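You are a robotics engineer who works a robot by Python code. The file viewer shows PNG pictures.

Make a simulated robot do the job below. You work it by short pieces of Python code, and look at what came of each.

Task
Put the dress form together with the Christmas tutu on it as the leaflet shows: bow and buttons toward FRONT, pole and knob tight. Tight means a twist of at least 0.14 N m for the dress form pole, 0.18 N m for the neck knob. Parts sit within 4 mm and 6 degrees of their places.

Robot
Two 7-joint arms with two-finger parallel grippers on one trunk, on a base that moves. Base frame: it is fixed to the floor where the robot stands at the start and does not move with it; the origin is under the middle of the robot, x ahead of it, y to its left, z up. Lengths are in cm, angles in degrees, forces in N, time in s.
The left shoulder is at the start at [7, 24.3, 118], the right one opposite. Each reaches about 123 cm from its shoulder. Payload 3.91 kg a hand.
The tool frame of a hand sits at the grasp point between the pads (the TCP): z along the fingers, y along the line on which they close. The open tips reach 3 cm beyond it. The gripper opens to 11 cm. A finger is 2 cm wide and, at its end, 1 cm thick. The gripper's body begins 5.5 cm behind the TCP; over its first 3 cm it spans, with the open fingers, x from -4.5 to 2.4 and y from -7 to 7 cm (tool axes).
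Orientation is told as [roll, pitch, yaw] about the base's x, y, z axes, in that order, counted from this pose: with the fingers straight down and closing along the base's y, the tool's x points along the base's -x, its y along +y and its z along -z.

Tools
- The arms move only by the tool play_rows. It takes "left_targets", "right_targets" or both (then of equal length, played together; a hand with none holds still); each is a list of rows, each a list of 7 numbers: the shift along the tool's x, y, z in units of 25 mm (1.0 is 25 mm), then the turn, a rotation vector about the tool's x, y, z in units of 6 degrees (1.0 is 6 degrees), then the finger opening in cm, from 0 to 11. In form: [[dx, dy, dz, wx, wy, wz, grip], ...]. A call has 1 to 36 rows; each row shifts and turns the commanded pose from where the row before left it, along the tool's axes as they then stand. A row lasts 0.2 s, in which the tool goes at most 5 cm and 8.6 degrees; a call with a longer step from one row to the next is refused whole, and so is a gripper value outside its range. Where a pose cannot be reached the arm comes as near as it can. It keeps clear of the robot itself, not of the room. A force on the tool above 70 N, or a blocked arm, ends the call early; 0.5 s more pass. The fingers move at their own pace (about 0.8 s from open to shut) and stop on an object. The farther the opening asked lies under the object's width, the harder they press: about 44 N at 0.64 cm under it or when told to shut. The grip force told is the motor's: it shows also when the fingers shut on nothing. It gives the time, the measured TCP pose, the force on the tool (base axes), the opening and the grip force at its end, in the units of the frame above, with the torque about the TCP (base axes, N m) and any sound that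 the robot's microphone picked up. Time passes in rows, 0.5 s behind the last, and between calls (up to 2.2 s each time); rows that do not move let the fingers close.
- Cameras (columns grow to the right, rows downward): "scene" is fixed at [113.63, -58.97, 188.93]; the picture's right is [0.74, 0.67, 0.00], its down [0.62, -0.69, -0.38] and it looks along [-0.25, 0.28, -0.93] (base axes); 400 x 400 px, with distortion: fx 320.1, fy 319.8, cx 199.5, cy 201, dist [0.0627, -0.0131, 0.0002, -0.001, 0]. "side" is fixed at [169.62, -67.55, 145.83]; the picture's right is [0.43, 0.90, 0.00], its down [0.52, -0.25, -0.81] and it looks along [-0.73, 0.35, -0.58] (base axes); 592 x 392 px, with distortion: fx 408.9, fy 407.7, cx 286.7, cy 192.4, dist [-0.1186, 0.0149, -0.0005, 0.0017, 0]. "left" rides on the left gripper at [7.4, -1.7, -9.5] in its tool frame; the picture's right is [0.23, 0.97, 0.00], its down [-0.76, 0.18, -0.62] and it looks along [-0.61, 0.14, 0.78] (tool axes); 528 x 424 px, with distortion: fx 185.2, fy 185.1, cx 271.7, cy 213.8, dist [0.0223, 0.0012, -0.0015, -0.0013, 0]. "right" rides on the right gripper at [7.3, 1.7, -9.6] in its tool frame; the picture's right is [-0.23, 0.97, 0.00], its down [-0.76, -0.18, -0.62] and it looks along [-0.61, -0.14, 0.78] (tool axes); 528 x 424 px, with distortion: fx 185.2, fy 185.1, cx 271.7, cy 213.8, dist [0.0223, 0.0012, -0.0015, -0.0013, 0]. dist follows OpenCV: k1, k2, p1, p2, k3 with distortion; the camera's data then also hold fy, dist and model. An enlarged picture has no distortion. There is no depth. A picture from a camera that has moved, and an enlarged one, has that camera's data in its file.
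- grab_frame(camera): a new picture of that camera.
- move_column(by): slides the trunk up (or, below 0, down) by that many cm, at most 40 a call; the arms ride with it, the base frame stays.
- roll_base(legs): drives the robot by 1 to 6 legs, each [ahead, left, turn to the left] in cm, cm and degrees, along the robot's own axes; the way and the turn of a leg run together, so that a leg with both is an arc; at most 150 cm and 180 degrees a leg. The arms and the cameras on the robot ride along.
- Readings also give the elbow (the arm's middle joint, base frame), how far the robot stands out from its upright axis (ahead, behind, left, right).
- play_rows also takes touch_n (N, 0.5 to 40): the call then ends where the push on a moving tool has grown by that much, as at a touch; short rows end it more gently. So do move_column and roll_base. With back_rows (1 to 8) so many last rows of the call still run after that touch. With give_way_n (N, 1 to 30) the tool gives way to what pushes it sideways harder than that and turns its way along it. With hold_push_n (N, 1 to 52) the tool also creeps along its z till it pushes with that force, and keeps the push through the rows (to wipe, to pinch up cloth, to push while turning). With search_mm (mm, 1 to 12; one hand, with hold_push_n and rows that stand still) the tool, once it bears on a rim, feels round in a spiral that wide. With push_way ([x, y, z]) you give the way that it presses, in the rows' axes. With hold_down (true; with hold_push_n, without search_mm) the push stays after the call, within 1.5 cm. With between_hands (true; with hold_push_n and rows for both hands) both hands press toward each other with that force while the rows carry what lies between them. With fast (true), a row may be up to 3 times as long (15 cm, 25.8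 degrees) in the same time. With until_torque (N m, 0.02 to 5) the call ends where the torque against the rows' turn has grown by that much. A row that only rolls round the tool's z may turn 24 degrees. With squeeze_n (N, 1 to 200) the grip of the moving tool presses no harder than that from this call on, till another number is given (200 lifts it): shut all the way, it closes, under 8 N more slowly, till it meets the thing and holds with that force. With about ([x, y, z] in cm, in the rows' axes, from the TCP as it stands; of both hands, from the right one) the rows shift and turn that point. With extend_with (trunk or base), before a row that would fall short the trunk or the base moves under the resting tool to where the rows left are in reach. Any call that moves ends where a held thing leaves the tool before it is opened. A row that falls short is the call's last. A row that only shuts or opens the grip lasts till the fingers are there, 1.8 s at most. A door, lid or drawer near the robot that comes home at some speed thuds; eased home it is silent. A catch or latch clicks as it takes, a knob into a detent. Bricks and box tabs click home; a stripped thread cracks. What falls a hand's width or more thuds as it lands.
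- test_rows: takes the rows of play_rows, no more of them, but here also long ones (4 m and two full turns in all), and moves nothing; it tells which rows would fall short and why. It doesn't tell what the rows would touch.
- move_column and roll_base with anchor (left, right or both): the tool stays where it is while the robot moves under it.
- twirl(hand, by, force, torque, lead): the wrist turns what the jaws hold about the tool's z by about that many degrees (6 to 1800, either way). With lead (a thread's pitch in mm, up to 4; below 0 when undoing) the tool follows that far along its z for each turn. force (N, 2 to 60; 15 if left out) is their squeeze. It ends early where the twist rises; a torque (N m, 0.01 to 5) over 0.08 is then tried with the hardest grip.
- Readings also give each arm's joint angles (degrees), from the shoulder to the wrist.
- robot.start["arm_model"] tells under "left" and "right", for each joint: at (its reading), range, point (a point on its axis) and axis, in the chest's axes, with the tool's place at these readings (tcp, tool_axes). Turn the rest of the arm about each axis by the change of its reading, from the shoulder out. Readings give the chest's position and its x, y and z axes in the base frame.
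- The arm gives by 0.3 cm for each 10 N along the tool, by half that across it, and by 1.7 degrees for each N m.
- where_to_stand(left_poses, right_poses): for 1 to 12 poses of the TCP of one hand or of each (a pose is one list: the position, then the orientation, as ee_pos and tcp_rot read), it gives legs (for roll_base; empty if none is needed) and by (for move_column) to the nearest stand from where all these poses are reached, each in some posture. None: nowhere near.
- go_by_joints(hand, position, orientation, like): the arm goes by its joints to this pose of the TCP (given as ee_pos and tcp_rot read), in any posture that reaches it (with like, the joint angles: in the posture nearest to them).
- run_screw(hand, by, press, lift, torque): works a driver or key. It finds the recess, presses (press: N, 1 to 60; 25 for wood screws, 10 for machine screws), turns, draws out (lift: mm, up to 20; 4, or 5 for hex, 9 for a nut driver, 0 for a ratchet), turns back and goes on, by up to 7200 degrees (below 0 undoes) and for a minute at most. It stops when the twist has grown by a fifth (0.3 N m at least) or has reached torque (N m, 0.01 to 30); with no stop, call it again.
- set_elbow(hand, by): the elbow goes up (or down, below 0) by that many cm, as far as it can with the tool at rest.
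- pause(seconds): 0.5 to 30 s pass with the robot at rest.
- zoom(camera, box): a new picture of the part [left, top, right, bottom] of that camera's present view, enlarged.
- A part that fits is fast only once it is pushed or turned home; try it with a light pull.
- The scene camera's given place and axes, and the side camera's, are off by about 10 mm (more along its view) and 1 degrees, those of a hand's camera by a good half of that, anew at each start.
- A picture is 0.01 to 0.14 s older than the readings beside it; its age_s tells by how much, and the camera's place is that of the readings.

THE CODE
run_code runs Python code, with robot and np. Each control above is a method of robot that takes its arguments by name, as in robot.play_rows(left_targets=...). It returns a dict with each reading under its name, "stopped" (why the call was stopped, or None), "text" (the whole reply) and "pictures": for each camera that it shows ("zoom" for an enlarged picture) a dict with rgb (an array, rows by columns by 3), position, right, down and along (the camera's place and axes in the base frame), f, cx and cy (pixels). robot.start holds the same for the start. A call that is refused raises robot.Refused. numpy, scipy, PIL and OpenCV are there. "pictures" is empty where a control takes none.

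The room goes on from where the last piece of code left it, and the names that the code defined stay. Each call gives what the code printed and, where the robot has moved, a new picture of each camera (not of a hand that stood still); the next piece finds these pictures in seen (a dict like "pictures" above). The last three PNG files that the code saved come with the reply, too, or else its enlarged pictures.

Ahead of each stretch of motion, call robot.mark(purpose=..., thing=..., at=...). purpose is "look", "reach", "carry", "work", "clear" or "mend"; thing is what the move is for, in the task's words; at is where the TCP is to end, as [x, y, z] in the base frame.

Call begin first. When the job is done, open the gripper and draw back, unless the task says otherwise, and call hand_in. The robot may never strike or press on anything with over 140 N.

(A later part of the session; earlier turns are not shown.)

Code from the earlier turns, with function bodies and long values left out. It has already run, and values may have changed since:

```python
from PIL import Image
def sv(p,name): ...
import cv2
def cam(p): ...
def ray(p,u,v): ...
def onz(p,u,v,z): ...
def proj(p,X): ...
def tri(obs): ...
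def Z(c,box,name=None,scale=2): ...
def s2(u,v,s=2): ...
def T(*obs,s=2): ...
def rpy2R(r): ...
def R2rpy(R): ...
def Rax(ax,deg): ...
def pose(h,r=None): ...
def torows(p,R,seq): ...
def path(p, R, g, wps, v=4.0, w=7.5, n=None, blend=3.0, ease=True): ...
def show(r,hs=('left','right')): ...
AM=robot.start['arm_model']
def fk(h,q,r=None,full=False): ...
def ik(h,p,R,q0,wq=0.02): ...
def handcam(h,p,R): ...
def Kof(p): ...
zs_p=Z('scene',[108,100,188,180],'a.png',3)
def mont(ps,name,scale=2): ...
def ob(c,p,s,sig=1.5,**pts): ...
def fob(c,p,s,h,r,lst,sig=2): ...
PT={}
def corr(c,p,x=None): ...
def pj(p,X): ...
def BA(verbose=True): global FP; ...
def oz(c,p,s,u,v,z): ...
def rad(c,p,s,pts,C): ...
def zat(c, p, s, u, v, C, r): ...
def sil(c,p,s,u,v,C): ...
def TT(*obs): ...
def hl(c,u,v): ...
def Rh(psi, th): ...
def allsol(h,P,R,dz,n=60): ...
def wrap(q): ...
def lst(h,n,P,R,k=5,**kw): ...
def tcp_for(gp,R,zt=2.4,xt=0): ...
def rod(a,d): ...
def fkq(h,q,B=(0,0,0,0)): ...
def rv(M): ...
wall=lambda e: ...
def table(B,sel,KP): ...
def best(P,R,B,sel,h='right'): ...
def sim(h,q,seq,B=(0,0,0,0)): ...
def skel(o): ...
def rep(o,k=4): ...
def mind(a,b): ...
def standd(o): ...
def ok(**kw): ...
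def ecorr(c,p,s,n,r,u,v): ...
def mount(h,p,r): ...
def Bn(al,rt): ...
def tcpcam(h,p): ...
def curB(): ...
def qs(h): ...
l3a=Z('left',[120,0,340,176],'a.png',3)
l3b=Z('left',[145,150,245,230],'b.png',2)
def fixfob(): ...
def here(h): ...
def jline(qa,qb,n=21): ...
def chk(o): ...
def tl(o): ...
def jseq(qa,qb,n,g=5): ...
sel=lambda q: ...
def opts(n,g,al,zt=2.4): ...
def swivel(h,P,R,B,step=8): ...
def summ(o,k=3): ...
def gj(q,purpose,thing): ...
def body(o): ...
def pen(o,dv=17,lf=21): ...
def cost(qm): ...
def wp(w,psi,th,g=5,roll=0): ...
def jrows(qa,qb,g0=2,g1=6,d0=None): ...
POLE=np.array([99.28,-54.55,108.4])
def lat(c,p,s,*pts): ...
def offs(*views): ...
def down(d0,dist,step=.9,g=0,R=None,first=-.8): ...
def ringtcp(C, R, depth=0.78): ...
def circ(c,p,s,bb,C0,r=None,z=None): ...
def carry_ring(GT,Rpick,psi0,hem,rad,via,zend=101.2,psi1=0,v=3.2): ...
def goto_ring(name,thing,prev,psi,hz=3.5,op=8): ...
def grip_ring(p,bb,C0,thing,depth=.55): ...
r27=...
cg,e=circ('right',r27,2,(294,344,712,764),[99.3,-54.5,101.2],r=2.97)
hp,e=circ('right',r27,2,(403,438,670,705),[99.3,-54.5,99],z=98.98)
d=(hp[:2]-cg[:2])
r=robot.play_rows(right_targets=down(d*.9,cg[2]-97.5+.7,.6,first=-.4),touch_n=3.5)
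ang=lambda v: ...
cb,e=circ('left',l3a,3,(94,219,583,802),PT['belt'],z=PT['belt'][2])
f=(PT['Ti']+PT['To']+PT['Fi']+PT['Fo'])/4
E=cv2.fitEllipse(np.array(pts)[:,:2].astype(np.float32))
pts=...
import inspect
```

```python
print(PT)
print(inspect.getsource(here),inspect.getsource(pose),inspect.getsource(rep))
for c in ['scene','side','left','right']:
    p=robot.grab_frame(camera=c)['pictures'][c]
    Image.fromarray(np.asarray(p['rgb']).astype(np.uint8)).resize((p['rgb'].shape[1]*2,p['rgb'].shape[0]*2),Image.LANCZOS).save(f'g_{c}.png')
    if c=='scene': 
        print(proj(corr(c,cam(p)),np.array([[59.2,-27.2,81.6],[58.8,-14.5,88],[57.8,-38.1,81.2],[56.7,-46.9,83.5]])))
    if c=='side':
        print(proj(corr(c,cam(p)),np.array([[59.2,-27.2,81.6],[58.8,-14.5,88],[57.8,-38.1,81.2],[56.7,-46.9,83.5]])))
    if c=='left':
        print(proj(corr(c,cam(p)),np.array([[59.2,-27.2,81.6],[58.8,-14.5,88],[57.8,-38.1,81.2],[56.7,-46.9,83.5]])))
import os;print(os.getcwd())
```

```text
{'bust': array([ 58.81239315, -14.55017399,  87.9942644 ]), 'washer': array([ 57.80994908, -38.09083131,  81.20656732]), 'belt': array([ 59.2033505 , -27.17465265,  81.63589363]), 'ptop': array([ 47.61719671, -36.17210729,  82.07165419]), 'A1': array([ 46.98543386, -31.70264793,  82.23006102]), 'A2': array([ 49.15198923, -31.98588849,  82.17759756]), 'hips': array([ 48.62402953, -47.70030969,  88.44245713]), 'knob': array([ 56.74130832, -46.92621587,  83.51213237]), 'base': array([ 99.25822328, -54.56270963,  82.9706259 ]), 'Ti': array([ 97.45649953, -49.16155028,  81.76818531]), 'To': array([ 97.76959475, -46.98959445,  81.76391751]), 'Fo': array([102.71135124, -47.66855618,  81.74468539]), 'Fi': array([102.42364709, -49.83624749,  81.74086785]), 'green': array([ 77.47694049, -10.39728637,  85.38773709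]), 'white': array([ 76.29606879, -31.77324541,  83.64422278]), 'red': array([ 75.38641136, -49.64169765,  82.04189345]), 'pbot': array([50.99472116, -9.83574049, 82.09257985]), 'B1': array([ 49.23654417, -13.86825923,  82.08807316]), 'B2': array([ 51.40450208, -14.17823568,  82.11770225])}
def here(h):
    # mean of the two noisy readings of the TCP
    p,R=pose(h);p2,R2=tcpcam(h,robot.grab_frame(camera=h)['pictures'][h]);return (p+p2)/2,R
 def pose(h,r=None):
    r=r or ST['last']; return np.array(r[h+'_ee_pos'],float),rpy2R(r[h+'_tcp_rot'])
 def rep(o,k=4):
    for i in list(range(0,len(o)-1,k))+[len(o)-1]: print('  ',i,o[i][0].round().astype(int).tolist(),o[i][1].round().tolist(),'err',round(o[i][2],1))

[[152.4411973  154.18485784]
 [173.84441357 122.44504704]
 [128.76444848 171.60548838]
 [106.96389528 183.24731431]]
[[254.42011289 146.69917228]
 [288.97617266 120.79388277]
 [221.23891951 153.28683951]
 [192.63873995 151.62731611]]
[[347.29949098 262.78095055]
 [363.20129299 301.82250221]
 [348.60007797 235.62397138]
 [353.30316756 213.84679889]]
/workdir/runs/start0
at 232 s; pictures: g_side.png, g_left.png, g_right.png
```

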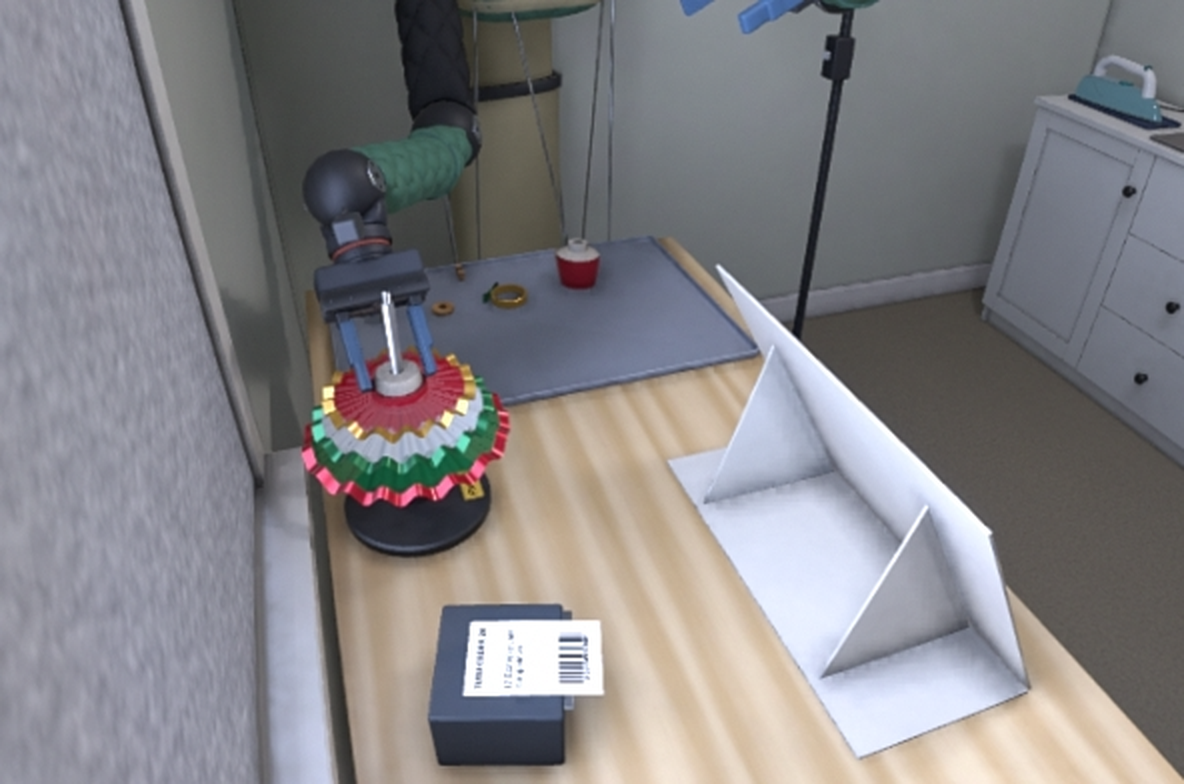

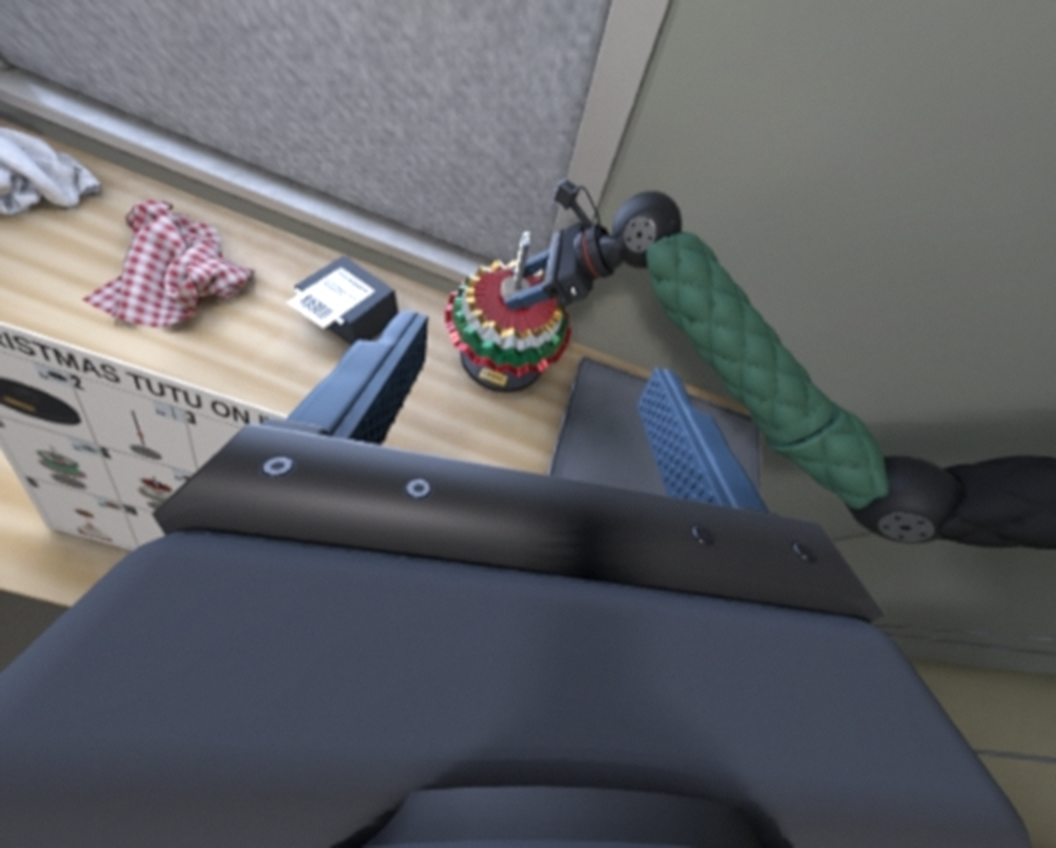

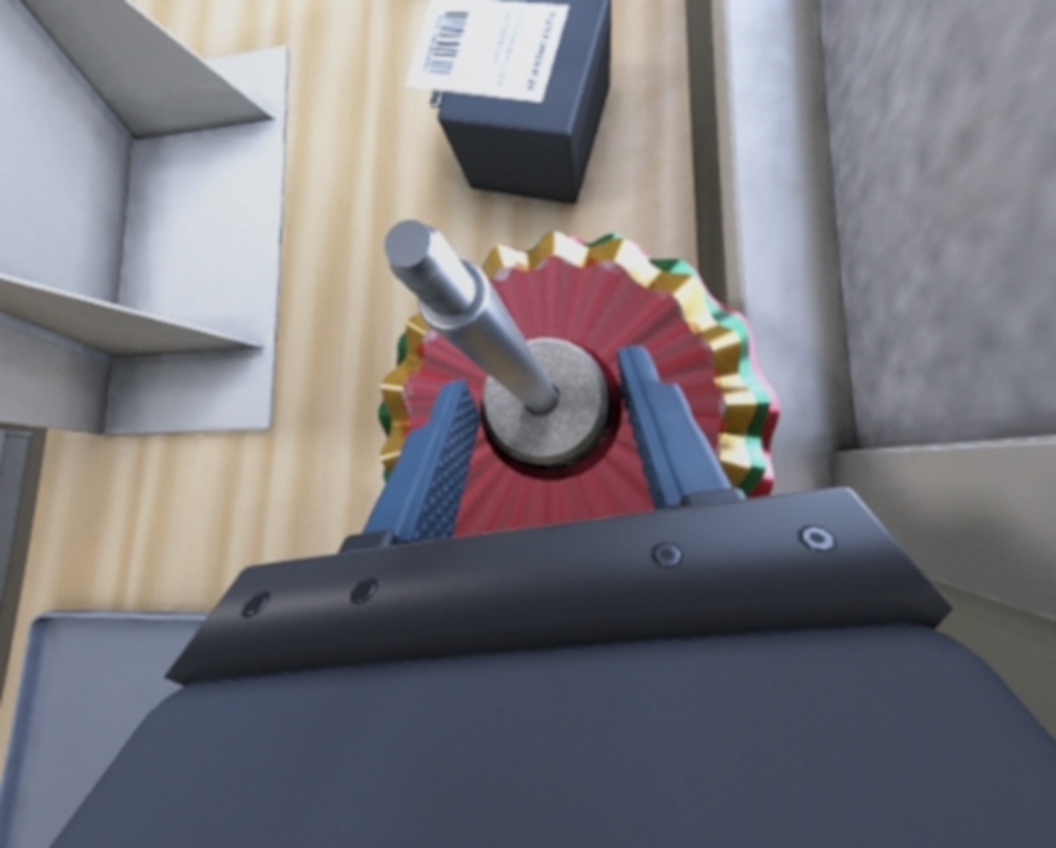

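```python
zb1=Z('scene',[132,134,172,174],'zb1.png',2)
zb2=Z('side',[232,128,280,164],'zb2.png',2)
zb3=Z('scene',[152,102,196,146],'zb3.png',2)
print(zb1['rgb'].shape,zb2['rgb'].shape)
```

```text
(400, 400, 3) (393, 592, 3)
at 232 s; pictures: zb1.png, zb2.png, zb3.png
```

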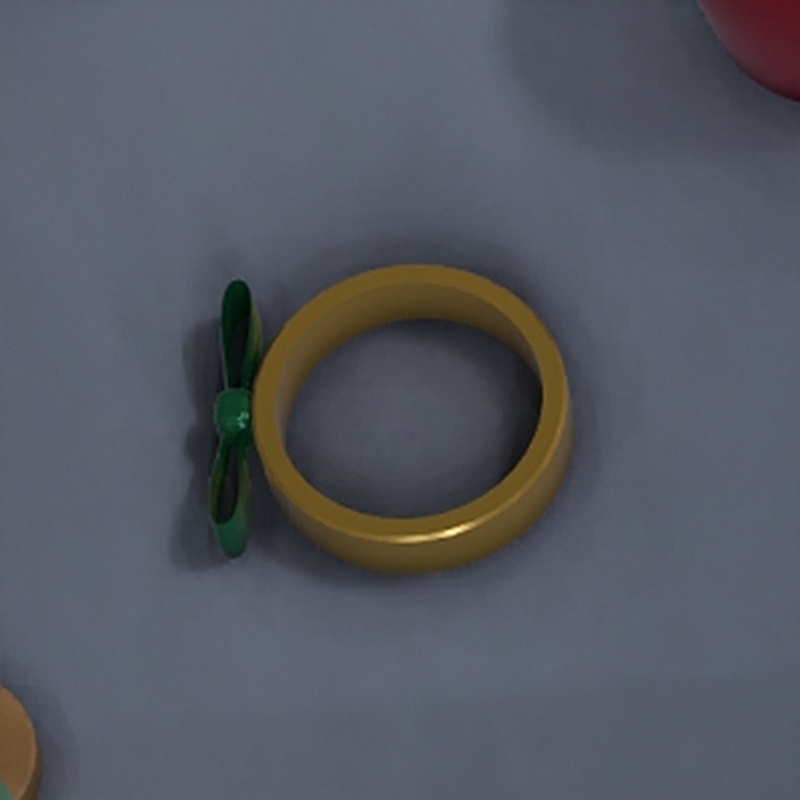

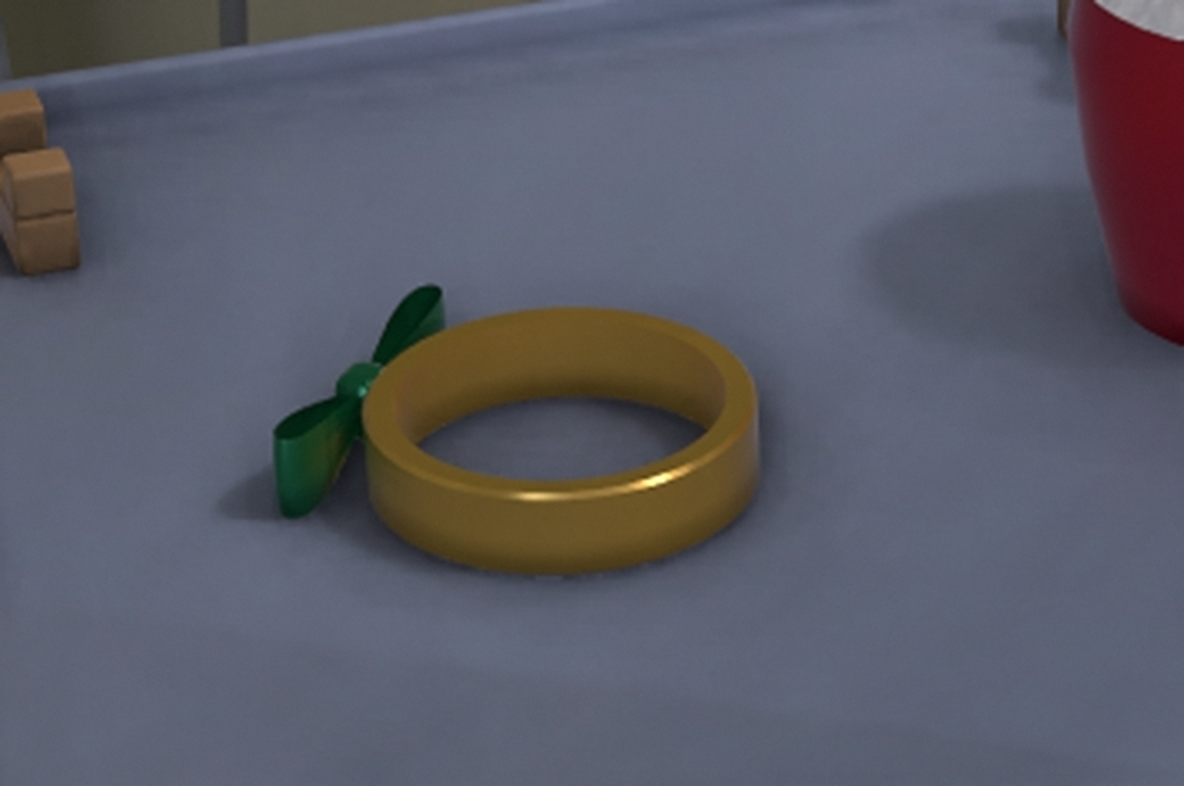

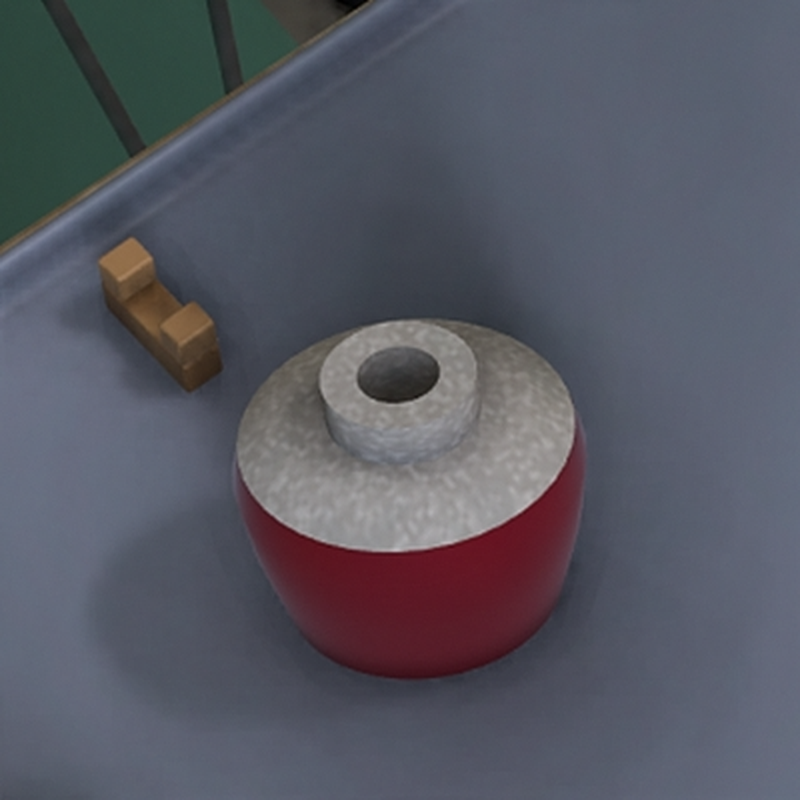

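```python
c,e=circ('scene',zb1,2,[254,264,569,541],PT['belt'],z=81.63);print(c,e)
A_=oz('scene',zb1,2,238,279,81.85);B_=oz('scene',zb1,2,229,520,81.85);K_=oz('scene',zb1,2,232,410,81.5)
print(A_,B_,K_,'wing normal',ang(B_-A_)-90,'knot',ang(K_-np.r_[c[:2],0]))
A2,e1=TT(('scene',zb1,2,238,279),('side',zb2,2,435,286));B2,e2=TT(('scene',zb1,2,229,520),('side',zb2,2,282,436));print(A2,e1,B2,e2,ang(B2-A2)-90)
B=curB();print(B)
def Rts(tv,spin):
    # hand spun to heading spin, its fingers tilted by the vector tv (degrees, toward which they point)
    tv=np.array(tv,float);th=np.linalg.norm(tv);ps=np.degrees(np.arctan2(tv[1],tv[0]))
    return Rax([0,0,1],ps)@Rax([0,1,0],-th)@Rax([0,0,1],-ps)@Rh(spin,0)
tvec=lambda ps,th: th*np.array([np.cos(np.radians(ps)),np.sin(np.radians(ps))])
def belt_plan(psi,th,C,turn=218.2,N=34,zt=111.5):
    GT=np.array([-1,0,3.])
    c0=np.array(C)-[0,0,.75];c1=np.r_[POLE[:2],zt]
    out=[]
    for i in range(1,N+1):
        t=i/N;a=np.clip((t-.04)/.96,0,1)
        # eased spin
        m=.1;s=(a*a/(2*m) if a<m else (a-m/2 if a<1-m else 1-m-(1-a)**2/(2*m)))/(1-m)
        tv=(1-s)*tvec(psi,th)+s*tvec(psi+turn,th)+4*s*(1-s)*np.array([8,0])
        R=Rts(tv,psi+turn*s)
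        u=t*t*(3-2*t);ux=np.clip((t-.08)/.92,0,1);ux=ux*ux*(3-2*ux)
        uz=np.clip(t/.85,0,1);uz=np.sin(uz*np.pi/2)**1.15
        cc=np.r_[c0[:2]+(c1-c0)[:2]*ux,c0[2]+(c1-c0)[2]*uz]
        out.append((cc-R@GT,R,0))
    return out
pr,Rr=pose('right')
for psi in (44,58,70):
    RG=Rh(psi,31);PG=ringtcp(PT['belt'],RG,.75)
    s=path(pr,Rr,7.4,[(pr+[-2,0,1.5],Rr,7.6),(pr+[-12,1.5,1.5],Rr,8),(PG+[0,0,5.5],RG,8),(PG,RG,8)],v=4,blend=3)
    o=sim('right',qs('right'),s,B);print('psi',psi);summ(o,99)
    s2_=belt_plan(psi,31,PT['belt']);s2_+=[(s2_[-1][0]-[0,0,k],s2_[-1][1],0) for k in (4,8,13.4)]
    o2=sim('right',o[-1][0],s2_,B);summ(o2,5)
```

```text
[ 59.213 -27.135   2.958] 0.2
[ 55.01973436 -27.58541104  81.85      ] [ 58.60936897 -31.25552866  81.85      ] [ 56.78412257 -29.51332755  81.5       ] wing normal -135.63516601301987 knot -135.602468181707
[ 54.97 -27.56  81.76] [0.0, 0.0] [ 58.62 -31.33  81.89] [0.06, 0.06] -135.926535607444
(0, 0, 0, 27.829999999999984)
psi 44
   0 [35, 4, 30, 75, 10, -68, 147] [41.0, -30.0, 103.0] err 0.0
   16 [-7, -5, 16, 113, 24, -88, 122] [4.0, -20.0, 92.0] err 0.0
   wall 13.6 zmin over table 92.9 left 45 maxerr 0.0
   0 [-7, -5, 16, 114, 24, -89, 122] [5.0, -20.0, 92.0] err 0.0
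   5 [-6, 3, 9, 121, 23, -93, 112] [6.0, -28.0, 92.0] err 0.0
   10 [3, 19, -1, 121, 25, -98, 90] [14.0, -42.0, 95.0] err 0.0
   15 [17, 34, -12, 113, 32, -101, 62] [25.0, -54.0, 103.0] err 0.0
   20 [35, 42, -26, 98, 37, -102, 25] [34.0, -59.0, 114.0] err 0.0
   25 [52, 42, -42, 80, 38, -103, -18] [43.0, -59.0, 122.0] err 0.0
   30 [65, 38, -56, 61, 37, -103, -60] [50.0, -55.0, 129.0] err 0.0
   35 [65, 33, -61, 50, 35, -97, -71] [51.0, -51.0, 127.0] err 0.0
   36 [63, 31, -61, 46, 35, -93, -71] [52.0, -49.0, 125.0] err 0.0
   wall 2.4 zmin over table 93.9 left 30 maxerr 0.0
psi 58
   0 [35, 4, 30, 75, 10, -68, 147] [41.0, -30.0, 103.0] err 0.0
   16 [-6, 0, 14, 111, 30, -93, 113] [6.0, -25.0, 92.0] err 0.0
   wall 13.6 zmin over table 92.9 left 45 maxerr 0.0
   0 [-6, 0, 14, 112, 31, -94, 114] [6.0, -25.0, 92.0] err 0.0
   5 [-5, 8, 7, 119, 30, -96, 102] [7.0, -32.0, 92.0] err 0.0
   10 [3, 23, -2, 120, 32, -97, 79] [14.0, -45.0, 96.0] err 0.0
   15 [17, 37, -13, 113, 37, -98, 50] [24.0, -56.0, 105.0] err 0.0
   20 [35, 44, -27, 99, 39, -98, 12] [33.0, -61.0, 115.0] err 0.0
   25 [51, 44, -42, 83, 39, -98, -30] [41.0, -60.0, 122.0] err 0.0
   30 [64, 40, -56, 66, 36, -98, -71] [48.0, -57.0, 128.0] err 0.0
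   35 [63, 37, -61, 57, 35, -93, -81] [49.0, -54.0, 126.0] err 0.0
   36 [61, 35, -61, 53, 34, -88, -80] [49.0, -52.0, 124.0] err 0.0
   wall 0.9 zmin over table 93.9 left 29 maxerr 0.0
psi 70
   0 [35, 4, 30, 75, 10, -68, 147] [41.0, -30.0, 103.0] err 0.0
   16 [-4, 4, 11, 108, 35, -97, 106] [7.0, -28.0, 92.0] err 0.0
   wall 13.6 zmin over table 92.9 left 45 maxerr 0.0
   0 [-4, 4, 11, 109, 36, -98, 107] [7.0, -28.0, 92.0] err 0.0
   5 [-3, 11, 6, 117, 36, -98, 94] [8.0, -35.0, 93.0] err 0.0
   10 [4, 25, -3, 119, 37, -97, 69] [15.0, -47.0, 97.0] err 0.0
   15 [17, 39, -14, 112, 40, -97, 39] [24.0, -57.0, 106.0] err 0.0
   20 [34, 45, -27, 100, 41, -96, 1] [33.0, -62.0, 115.0] err 0.0
   25 [50, 46, -42, 84, 39, -94, -41] [40.0, -61.0, 122.0] err 0.0
   30 [62, 42, -55, 70, 37, -94, -81] [46.0, -58.0, 128.0] err 0.0
   35 [61, 39, -60, 62, 34, -88, -90] [47.0, -56.0, 126.0] err 0.0
   36 [59, 38, -60, 58, 33, -84, -89] [47.0, -55.0, 124.0] err 0.0
   wall -0.1 zmin over table 93.9 left 30 maxerr 0.0
at 232 s; pictures: none, as the robot has not moved
```

```python
print(qs('left'),pose('left')[0]);print(AM['left']['range'],AM['right']['range'])
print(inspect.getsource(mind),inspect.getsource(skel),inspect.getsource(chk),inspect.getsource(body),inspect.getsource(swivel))
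STAND=np.array([45,49.])
def dstand(o):
    K=np.vstack([skel(x) for x in o]);return np.linalg.norm(K[:,:2]-STAND,axis=1).min().round(1)
pl,Rl=pose('left')
for psi in (14,29,44):
    RG=Rh(psi,31);PG=ringtcp(PT['belt'],RG,.75)
    s=path(pl,Rl,8,[(PG+[4,2,14],Rh(psi-20,33),8),(PG+[0,0,4],RG,8),(PG,RG,8)],v=4,blend=3)
    o=sim('left',qs('left'),s,B);print('psi',psi,len(s));rep(o,5);print(dstand(o))
    s2_=belt_plan(psi,31,PT['belt'],turn=-141.8,N=26);s2_+=[(s2_[-1][0]-[0,0,k],s2_[-1][1],0) for k in (4,8,13.4)]
    o2=sim('left',o[-1][0],s2_,B);rep(o2,5);print(dstand(o2))
```

```text
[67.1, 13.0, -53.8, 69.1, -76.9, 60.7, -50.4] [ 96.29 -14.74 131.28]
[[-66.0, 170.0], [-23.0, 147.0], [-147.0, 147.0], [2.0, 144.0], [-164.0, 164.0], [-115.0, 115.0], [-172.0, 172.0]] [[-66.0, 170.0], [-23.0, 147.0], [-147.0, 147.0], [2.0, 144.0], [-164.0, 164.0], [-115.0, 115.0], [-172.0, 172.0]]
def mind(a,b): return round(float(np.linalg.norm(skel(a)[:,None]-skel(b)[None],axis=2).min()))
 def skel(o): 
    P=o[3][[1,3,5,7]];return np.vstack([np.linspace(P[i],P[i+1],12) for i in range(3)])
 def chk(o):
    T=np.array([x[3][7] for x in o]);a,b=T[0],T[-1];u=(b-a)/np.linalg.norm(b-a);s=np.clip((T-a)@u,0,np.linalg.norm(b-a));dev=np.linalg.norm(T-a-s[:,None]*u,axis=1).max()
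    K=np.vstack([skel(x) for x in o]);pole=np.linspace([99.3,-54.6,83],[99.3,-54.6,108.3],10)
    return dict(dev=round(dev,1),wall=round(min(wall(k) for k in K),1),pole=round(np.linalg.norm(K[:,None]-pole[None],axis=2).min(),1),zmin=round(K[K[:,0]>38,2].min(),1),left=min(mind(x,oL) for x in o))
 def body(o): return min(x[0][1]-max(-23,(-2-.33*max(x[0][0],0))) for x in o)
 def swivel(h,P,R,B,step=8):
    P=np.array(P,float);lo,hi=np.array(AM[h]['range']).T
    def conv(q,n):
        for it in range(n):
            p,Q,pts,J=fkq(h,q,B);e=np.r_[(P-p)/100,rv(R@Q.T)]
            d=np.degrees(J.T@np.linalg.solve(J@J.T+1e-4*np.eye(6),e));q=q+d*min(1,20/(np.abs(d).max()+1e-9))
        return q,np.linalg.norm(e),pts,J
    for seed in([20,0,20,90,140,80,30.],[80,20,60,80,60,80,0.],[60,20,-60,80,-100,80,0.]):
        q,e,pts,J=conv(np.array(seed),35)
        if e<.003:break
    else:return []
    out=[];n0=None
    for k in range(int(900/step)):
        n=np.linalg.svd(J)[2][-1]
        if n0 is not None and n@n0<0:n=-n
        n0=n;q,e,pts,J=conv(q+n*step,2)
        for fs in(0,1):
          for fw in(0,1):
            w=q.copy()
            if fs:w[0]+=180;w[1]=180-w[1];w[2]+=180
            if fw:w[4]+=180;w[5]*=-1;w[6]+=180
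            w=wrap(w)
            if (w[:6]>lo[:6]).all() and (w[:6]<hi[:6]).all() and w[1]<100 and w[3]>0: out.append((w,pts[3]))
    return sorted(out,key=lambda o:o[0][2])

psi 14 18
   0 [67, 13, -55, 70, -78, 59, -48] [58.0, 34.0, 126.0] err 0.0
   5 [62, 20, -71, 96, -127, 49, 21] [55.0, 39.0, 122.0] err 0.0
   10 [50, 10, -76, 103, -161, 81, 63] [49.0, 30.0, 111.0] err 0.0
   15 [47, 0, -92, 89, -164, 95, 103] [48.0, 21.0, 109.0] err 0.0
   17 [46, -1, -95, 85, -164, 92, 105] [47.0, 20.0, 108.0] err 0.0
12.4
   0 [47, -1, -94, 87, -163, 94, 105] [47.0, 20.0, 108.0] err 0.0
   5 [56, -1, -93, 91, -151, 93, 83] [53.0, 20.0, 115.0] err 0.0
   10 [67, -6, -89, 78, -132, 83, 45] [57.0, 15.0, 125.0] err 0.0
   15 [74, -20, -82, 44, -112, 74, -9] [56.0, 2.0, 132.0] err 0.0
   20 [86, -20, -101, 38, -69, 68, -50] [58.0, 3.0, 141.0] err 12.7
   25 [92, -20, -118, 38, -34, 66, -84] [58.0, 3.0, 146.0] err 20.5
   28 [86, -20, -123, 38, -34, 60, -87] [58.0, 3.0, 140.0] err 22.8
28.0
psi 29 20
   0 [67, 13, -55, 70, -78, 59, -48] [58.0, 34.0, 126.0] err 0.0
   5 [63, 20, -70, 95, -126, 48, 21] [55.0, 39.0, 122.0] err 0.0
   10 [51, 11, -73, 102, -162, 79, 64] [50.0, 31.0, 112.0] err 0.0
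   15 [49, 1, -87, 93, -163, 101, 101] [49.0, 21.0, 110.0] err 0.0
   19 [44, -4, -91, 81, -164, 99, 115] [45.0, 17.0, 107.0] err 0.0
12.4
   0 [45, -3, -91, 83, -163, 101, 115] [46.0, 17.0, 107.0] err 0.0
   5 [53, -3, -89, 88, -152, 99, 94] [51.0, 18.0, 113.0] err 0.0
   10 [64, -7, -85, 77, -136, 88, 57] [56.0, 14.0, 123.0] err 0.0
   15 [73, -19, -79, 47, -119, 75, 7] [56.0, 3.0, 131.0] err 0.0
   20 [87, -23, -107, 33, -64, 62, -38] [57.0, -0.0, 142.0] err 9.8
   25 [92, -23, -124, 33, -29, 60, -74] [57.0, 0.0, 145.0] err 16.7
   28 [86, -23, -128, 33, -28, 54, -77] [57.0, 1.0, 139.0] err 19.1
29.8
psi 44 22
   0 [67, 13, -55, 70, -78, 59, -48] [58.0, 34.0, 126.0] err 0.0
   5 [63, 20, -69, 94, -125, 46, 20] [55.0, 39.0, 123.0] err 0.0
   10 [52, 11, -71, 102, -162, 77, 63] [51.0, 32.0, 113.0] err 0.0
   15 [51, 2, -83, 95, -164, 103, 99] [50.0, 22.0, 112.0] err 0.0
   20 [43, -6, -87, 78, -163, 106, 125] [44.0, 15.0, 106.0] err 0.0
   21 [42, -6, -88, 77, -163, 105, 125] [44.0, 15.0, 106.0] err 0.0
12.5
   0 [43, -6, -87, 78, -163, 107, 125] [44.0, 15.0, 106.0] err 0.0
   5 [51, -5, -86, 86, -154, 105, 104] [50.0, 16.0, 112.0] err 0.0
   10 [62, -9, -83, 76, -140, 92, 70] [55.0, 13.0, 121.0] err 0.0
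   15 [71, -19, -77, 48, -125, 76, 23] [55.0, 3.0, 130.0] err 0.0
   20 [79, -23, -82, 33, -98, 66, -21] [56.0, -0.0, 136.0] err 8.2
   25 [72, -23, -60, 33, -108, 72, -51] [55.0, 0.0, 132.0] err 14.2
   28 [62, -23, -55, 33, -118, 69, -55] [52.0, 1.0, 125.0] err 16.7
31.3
at 232 s; pictures: none, as the robot has not moved
```

```python
PT['belt']=np.array([59.21,-27.14,81.63])
def ease(a,m=.12):
    a=float(np.clip(a,0,1));return (a*a/(2*m) if a<m else (a-m/2 if a<1-m else 1-m-(1-a)**2/(2*m)))/(1-m)
def belt_plan(psi,th,C,turn=217.9,N=40,zt=111.5,tvia=(8,0),t0=.1,tx=.5,stop=(-8,4),GT=np.array([-1,0,3.]),th1=None):
    c0=np.array(C)-[0,0,.75];c1=np.r_[POLE[:2],zt];cm=c1+np.r_[stop,0];th1=th if th1 is None else th1
    out=[]
    for i in range(1,N+1):
        t=i/N;s=ease((t-t0)/(1-t0),.1);k=ease(t,.15)
        tv=(1-k)*tvec(psi,th)+k*tvec(psi+turn,th1)+4*k*(1-k)*np.array(tvia)
        R=Rts(tv,psi+turn*s)
        ux=ease((t-.04)/(tx-.04),.3);u2=ease((t-.3)/.7,.3);uz=ease(t/(tx*1.1),.2)
        cc=np.r_[c0[:2]+(cm-c0)[:2]*ux+(c1-cm)[:2]*u2,c0[2]+(c1-c0)[2]*uz]
        out.append((cc-R@GT,R,0))
    return out
for psi in (30,44):
  RG=Rh(psi,31);PG=ringtcp(PT['belt'],RG,.75)
  s=path(pr,Rr,7.4,[(pr+[-2,0,1.5],Rr,7.6),(pr+[-12,1.5,1.5],Rr,8),(PG+[0,0,5.5],RG,8),(PG,RG,8)],v=4,blend=3)
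  o=sim('right',qs('right'),s,B);print(psi,o[-1][0].round())
  for tx,t0 in((.5,.05),(.35,.1),(.35,.2)):
    for tvia in((8,0),(25,0),(10,-20),(10,20)):
        s2_=belt_plan(psi,31,PT['belt'],tvia=tvia,t0=t0,tx=tx,N=24);s2_+=[(s2_[-1][0]-[0,0,k],s2_[-1][1],0) for k in (7,13.4)]
        o2=sim('right',o[-1][0],s2_,B);K=np.vstack([skel(x)[:30] for x in o2]);Q=np.array([x[0] for x in o2])
        print('  ',tx,t0,tvia,'wall',round(min(wall(x) for x in K),1),'q2',Q[:,1].min().round(),Q[:,1].max().round(),'q6',Q[:,5].min().round(),'end',Q[-1].round(),'err',round(max(x[2] for x in o2),1))
```

```text
30 [ -8. -10.  17. 115.  16. -83. 131.]
   0.5 0.05 (8, 0) wall 7.4 q2 -10.0 38.0 q6 -108.0 end [ 65.  27. -59.  36.  34. -97. -63.] err 0.0
   0.5 0.05 (25, 0) wall 3.7 q2 -10.0 42.0 q6 -107.0 end [ 65.  27. -61.  36.  36. -96. -62.] err 0.0
   0.5 0.05 (10, -20) wall 7.9 q2 -10.0 37.0 q6 -108.0 end [ 65.  27. -58.  36.  33. -97. -63.] err 0.0
   0.5 0.05 (10, 20) wall 7.3 q2 -10.0 37.0 q6 -108.0 end [ 65.  27. -58.  36.  34. -97. -63.] err 0.0
   0.35 0.1 (8, 0) wall 7.8 q2 -10.0 37.0 q6 -108.0 end [ 65.  27. -59.  36.  34. -97. -63.] err 0.0
   0.35 0.1 (25, 0) wall 4.2 q2 -10.0 41.0 q6 -107.0 end [ 65.  27. -60.  36.  36. -96. -62.] err 0.0
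   0.35 0.1 (10, -20) wall 8.0 q2 -10.0 37.0 q6 -108.0 end [ 65.  27. -59.  36.  34. -97. -63.] err 0.0
   0.35 0.1 (10, 20) wall 8.1 q2 -10.0 37.0 q6 -108.0 end [ 65.  27. -57.  36.  33. -97. -63.] err 0.0
   0.35 0.2 (8, 0) wall 8.8 q2 -10.0 36.0 q6 -108.0 end [ 65.  27. -59.  36.  34. -97. -63.] err 0.0
   0.35 0.2 (25, 0) wall 5.3 q2 -10.0 40.0 q6 -107.0 end [ 65.  27. -60.  36.  36. -96. -62.] err 0.0
   0.35 0.2 (10, -20) wall 9.1 q2 -10.0 36.0 q6 -108.0 end [ 65.  27. -58.  36.  33. -97. -63.] err 0.0
   0.35 0.2 (10, 20) wall 8.9 q2 -10.0 36.0 q6 -108.0 end [ 65.  27. -57.  36.  33. -97. -63.] err 0.0
44 [ -7.  -5.  16. 113.  24. -88. 122.]
   0.5 0.05 (8, 0) wall 5.5 q2 -5.0 40.0 q6 -103.0 end [ 63.  31. -61.  46.  35. -93. -71.] err 0.0
   0.5 0.05 (25, 0) wall 2.1 q2 -5.0 44.0 q6 -103.0 end [ 63.  31. -62.  46.  35. -93. -71.] err 0.0
   0.5 0.05 (10, -20) wall 5.6 q2 -5.0 40.0 q6 -103.0 end [ 63.  31. -61.  46.  35. -93. -71.] err 0.0
   0.5 0.05 (10, 20) wall 5.8 q2 -5.0 39.0 q6 -104.0 end [ 62.  31. -59.  46.  33. -94. -72.] err 0.0
   0.35 0.1 (8, 0) wall 5.8 q2 -5.0 40.0 q6 -103.0 end [ 63.  31. -61.  46.  35. -93. -71.] err 0.0
   0.35 0.1 (25, 0) wall 2.5 q2 -5.0 43.0 q6 -103.0 end [ 63.  31. -62.  46.  35. -93. -71.] err 0.0
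   0.35 0.1 (10, -20) wall 5.7 q2 -5.0 40.0 q6 -103.0 end [ 64.  31. -63.  46.  36. -93. -70.] err 0.0
   0.35 0.1 (10, 20) wall 6.4 q2 -5.0 39.0 q6 -104.0 end [ 62.  31. -58.  46.  32. -94. -72.] err 0.0
   0.35 0.2 (8, 0) wall 6.6 q2 -5.0 39.0 q6 -103.0 end [ 63.  31. -61.  46.  35. -93. -71.] err 0.0
   0.35 0.2 (25, 0) wall 3.3 q2 -5.0 42.0 q6 -103.0 end [ 63.  31. -62.  46.  36. -93. -71.] err 0.0
   0.35 0.2 (10, -20) wall 6.5 q2 -5.0 39.0 q6 -103.0 end [ 63.  31. -62.  46.  36. -93. -71.] err 0.0
   0.35 0.2 (10, 20) wall 7.0 q2 -5.0 38.0 q6 -104.0 end [ 62.  31. -59.  46.  33. -94. -72.] err 0.0
at 232 s; pictures: none, as the robot has not moved
```

```python
for psi in (36,44):
  RG=Rh(psi,31);PG=ringtcp(PT['belt'],RG,.75)
  s=path(pr,Rr,7.4,[(pr+[-2,0,1.5],Rr,7.6),(pr+[-12,1.5,1.5],Rr,8),(PG+[0,0,5.5],RG,8),(PG,RG,8)],v=4,blend=3)
  o=sim('right',qs('right'),s,B);print(psi,o[-1][0].round(),ok(right_targets=torows(pr,Rr,s)))
  for tx,t0 in((.5,.15),(.4,.25)):
    for stop,tvia in(((0,6),(4,0)),((4,8),(4,0)),((4,8),(10,0)),((7,10),(10,0))):
        s2_=belt_plan(psi,31,PT['belt'],tvia=tvia,t0=t0,tx=tx,N=24,stop=stop);s2_+=[(s2_[-1][0]-[0,0,k],s2_[-1][1],0) for k in (7,13.4)]
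        o2=sim('right',o[-1][0],s2_,B);K=np.vstack([skel(x)[:30] for x in o2]);Q=np.array([x[0] for x in o2])
        print('  ',tx,t0,stop,tvia,'wall',round(min(wall(x) for x in K),1),'q2',Q[:,1].min().round(),Q[:,1].max().round(),'q6',Q[:,5].min().round(),'q4',Q[:,3].min().round(),'end',Q[-1].round(),'err',round(max(x[2] for x in o2),1))
rep(o2,2)
```

```text
36 [ -8.  -8.  17. 114.  20. -85. 127.] True
   0.5 0.15 (0, 6) (4, 0) wall 11.1 q2 -8.0 34.0 q6 -106.0 q4 40.0 end [ 64.  29. -59.  40.  33. -96. -67.] err 0.0
   0.5 0.15 (4, 8) (4, 0) wall 12.3 q2 -8.0 33.0 q6 -107.0 q4 40.0 end [ 63.  28. -58.  40.  33. -96. -67.] err 0.0
   0.5 0.15 (4, 8) (10, 0) wall 11.0 q2 -8.0 34.0 q6 -106.0 q4 40.0 end [ 64.  29. -59.  40.  33. -95. -66.] err 0.0
   0.5 0.15 (7, 10) (10, 0) wall 11.9 q2 -8.0 34.0 q6 -106.0 q4 40.0 end [ 64.  28. -58.  40.  33. -96. -67.] err 0.0
   0.4 0.25 (0, 6) (4, 0) wall 11.7 q2 -8.0 34.0 q6 -107.0 q4 40.0 end [ 63.  28. -58.  40.  32. -96. -67.] err 0.0
   0.4 0.25 (4, 8) (4, 0) wall 12.8 q2 -8.0 33.0 q6 -107.0 q4 40.0 end [ 63.  28. -56.  40.  31. -96. -67.] err 0.0
   0.4 0.25 (4, 8) (10, 0) wall 11.7 q2 -8.0 34.0 q6 -107.0 q4 40.0 end [ 63.  28. -57.  40.  32. -96. -67.] err 0.0
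   0.4 0.25 (7, 10) (10, 0) wall 12.4 q2 -8.0 33.0 q6 -107.0 q4 40.0 end [ 63.  28. -57.  40.  31. -96. -67.] err 0.0
44 [ -7.  -5.  16. 113.  24. -88. 122.] True
   0.5 0.15 (0, 6) (4, 0) wall 9.7 q2 -5.0 36.0 q6 -104.0 q4 46.0 end [ 63.  31. -60.  46.  34. -93. -71.] err 0.0
   0.5 0.15 (4, 8) (4, 0) wall 10.7 q2 -5.0 35.0 q6 -104.0 q4 46.0 end [ 63.  31. -60.  46.  33. -93. -71.] err 0.0
   0.5 0.15 (4, 8) (10, 0) wall 9.6 q2 -5.0 36.0 q6 -104.0 q4 46.0 end [ 63.  31. -60.  46.  34. -93. -71.] err 0.0
   0.5 0.15 (7, 10) (10, 0) wall 10.3 q2 -5.0 36.0 q6 -104.0 q4 46.0 end [ 63.  31. -60.  46.  34. -93. -71.] err 0.0
   0.4 0.25 (0, 6) (4, 0) wall 10.2 q2 -5.0 36.0 q6 -104.0 q4 46.0 end [ 63.  31. -60.  46.  33. -93. -71.] err 0.0
   0.4 0.25 (4, 8) (4, 0) wall 11.1 q2 -5.0 35.0 q6 -104.0 q4 46.0 end [ 62.  31. -59.  46.  33. -94. -72.] err 0.0
   0.4 0.25 (4, 8) (10, 0) wall 10.1 q2 -5.0 36.0 q6 -104.0 q4 46.0 end [ 63.  31. -60.  46.  33. -93. -71.] err 0.0
   0.4 0.25 (7, 10) (10, 0) wall 10.7 q2 -5.0 35.0 q6 -104.0 q4 46.0 end [ 62.  31. -59.  46.  33. -94. -72.] err 0.0
   0 [-7, -5, 15, 114, 23, -89, 122] [5.0, -20.0, 92.0] err 0.0
   2 [1, -3, 15, 113, 21, -94, 126] [12.0, -23.0, 92.0] err 0.0
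   4 [18, 3, 14, 100, 17, -97, 127] [28.0, -28.0, 95.0] err 0.0
   6 [37, 9, 9, 79, 14, -94, 123] [43.0, -33.0, 105.0] err 0.0
   8 [50, 15, 0, 62, 17, -90, 102] [50.0, -38.0, 115.0] err 0.0
   10 [51, 19, -9, 63, 19, -92, 79] [50.0, -42.0, 116.0] err 0.0
   12 [52, 24, -17, 64, 22, -94, 56] [49.0, -45.0, 117.0] err 0.0
   14 [53, 28, -25, 65, 25, -95, 32] [49.0, -48.0, 119.0] err 0.0
   16 [56, 32, -33, 64, 28, -98, 8] [49.0, -51.0, 122.0] err 0.0
   18 [60, 34, -42, 62, 30, -100, -18] [49.0, -53.0, 124.0] err 0.0
   20 [64, 35, -50, 58, 32, -103, -45] [50.0, -53.0, 127.0] err 0.0
   22 [67, 35, -57, 55, 34, -104, -69] [51.0, -53.0, 129.0] err 0.0
   24 [64, 33, -58, 51, 34, -99, -72] [51.0, -51.0, 127.0] err 0.0
   25 [62, 31, -59, 46, 33, -94, -72] [51.0, -49.0, 125.0] err 0.0
at 232 s; pictures: scene, side
```

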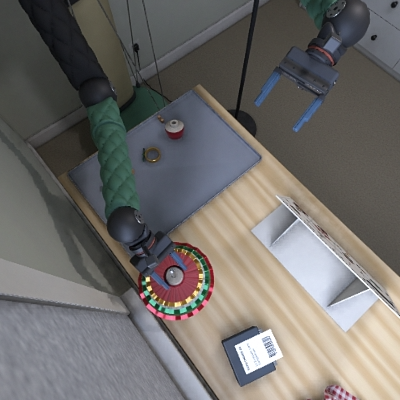

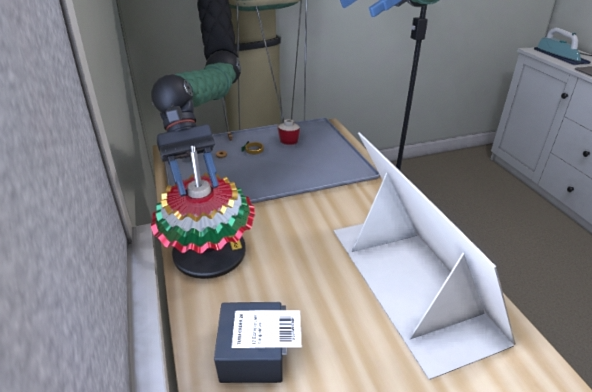

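```python
pr,Rr=here('right');RG=Rh(36,31);PG=ringtcp(PT['belt'],RG,.75)+[0,0,3.5]
s=path(pr,Rr,7.4,[(pr+[-2,0,1.5],Rr,7.6),(pr+[-12,1.5,1.5],Rr,8),(PG+[0,0,2.5],RG,8),(PG,RG,8)],v=4,blend=3)
o=sim('right',qs('right'),s,B);summ(o,99);rows=torows(pr,Rr,s)
if ok(right_targets=rows):
    robot.mark(purpose='clear',thing='red tier',at=(pr+[-12,1.5,1.5]).round(1).tolist())
    robot.play_rows(right_targets=[[0,0,0,0,0,0,7.4]])
    robot.mark(purpose='reach',thing='belt',at=PG.round(1).tolist())
    r=robot.play_rows(right_targets=rows);show(r,['right'])
    zr=Z('right',[190,110,370,255],'zr.png',2)
```

```text
0 [35, 4, 30, 75, 10, -68, 147] [41.0, -30.0, 103.0] err 0.0
   15 [-7, -8, 16, 117, 19, -89, 129] [5.0, -18.0, 92.0] err 0.0
   wall 13.7 zmin over table 96.4 left 45 maxerr 0.0
t 236.7 stopped None
right [58.49, -27.42, 87.5] [-0.2, 31.1, -144.2] F [-0.1, 0.4, -0.9] T [0.04, 0.03, -0.02] open 7.99 gf 0.0 
   q [-7.2, -8.2, 16.2, 117.7, 19.2, -88.9, 128.9] elbow [3.85, -17.67, 92.0]
   right joints allow a turn about the tool's z of: [0.0, -360.0] | stops so far: 1 | chest [1.19, -0.06, 145.8]
at 237 s; pictures: scene, right, side, zr.png
```

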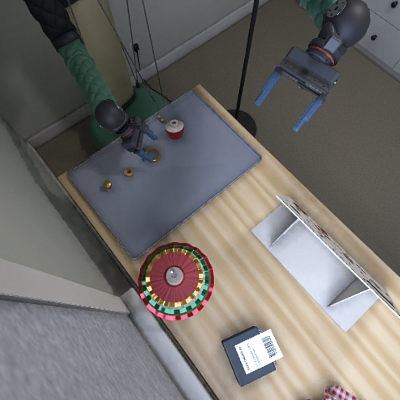

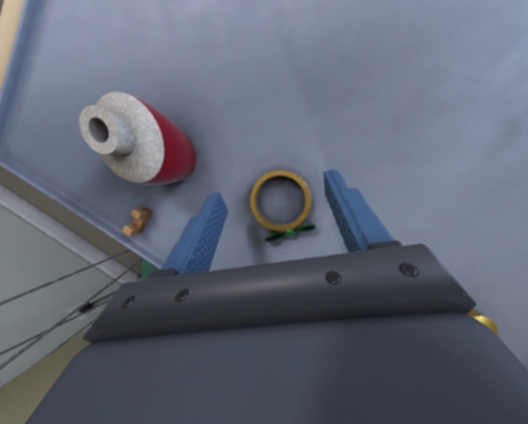

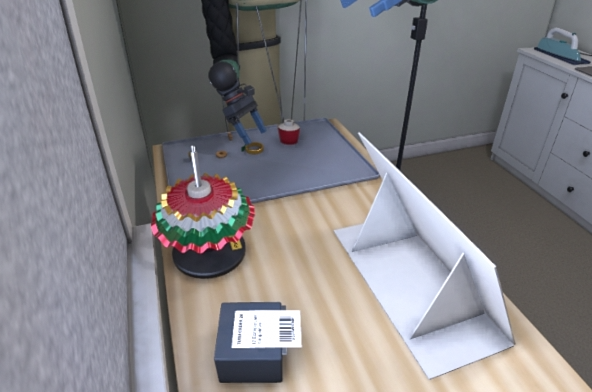

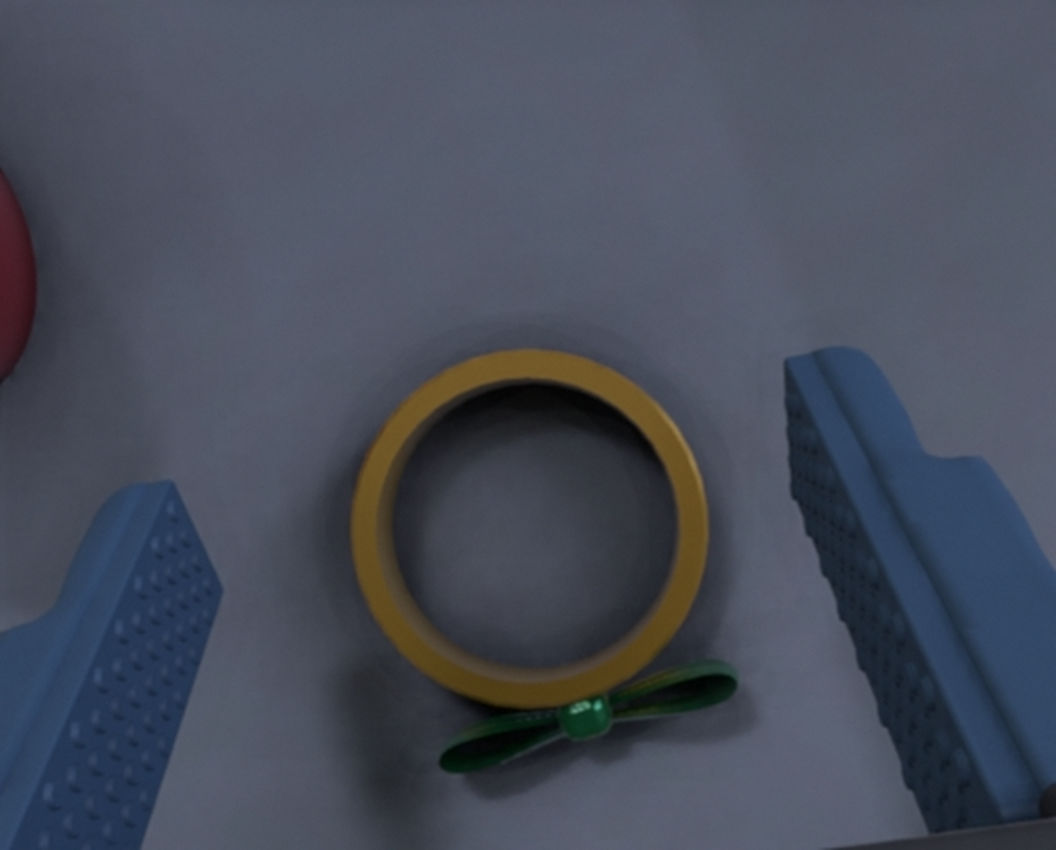

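```python
pc,Rc=tcpcam('right',zr);c,e=circ('right',zr,2,[353,349,709,709],PT['belt'],r=2.96);print(pc,c,e,ringtcp(c,Rc,.75)-pc)
A_=oz('right',zr,2,441,765,81.8);B_=oz('right',zr,2,737,683,81.8);K_=oz('right',zr,2,586,717,81.6)
print(A_,B_,'wing normal',ang(B_-A_)-90,'knot',ang(K_-c))
zbu=Z('right',[65,75,215,195],'zbu.png',2)
zk=Z('scene',[95,160,140,196],'zk.png',2)
```

```text
[ 58.76192756 -27.3965968   87.59344064] [ 59.351 -27.174  81.817] 0.8 [ 0.02537748 -0.1965477  -3.4431687 ]
[ 55.10380602 -27.55450673  81.8       ] [ 58.62242556 -31.35118731  81.8       ] wing normal -137.17681536609354 knot -137.0732486185588
at 237 s; pictures: zbu.png, zk.png
```

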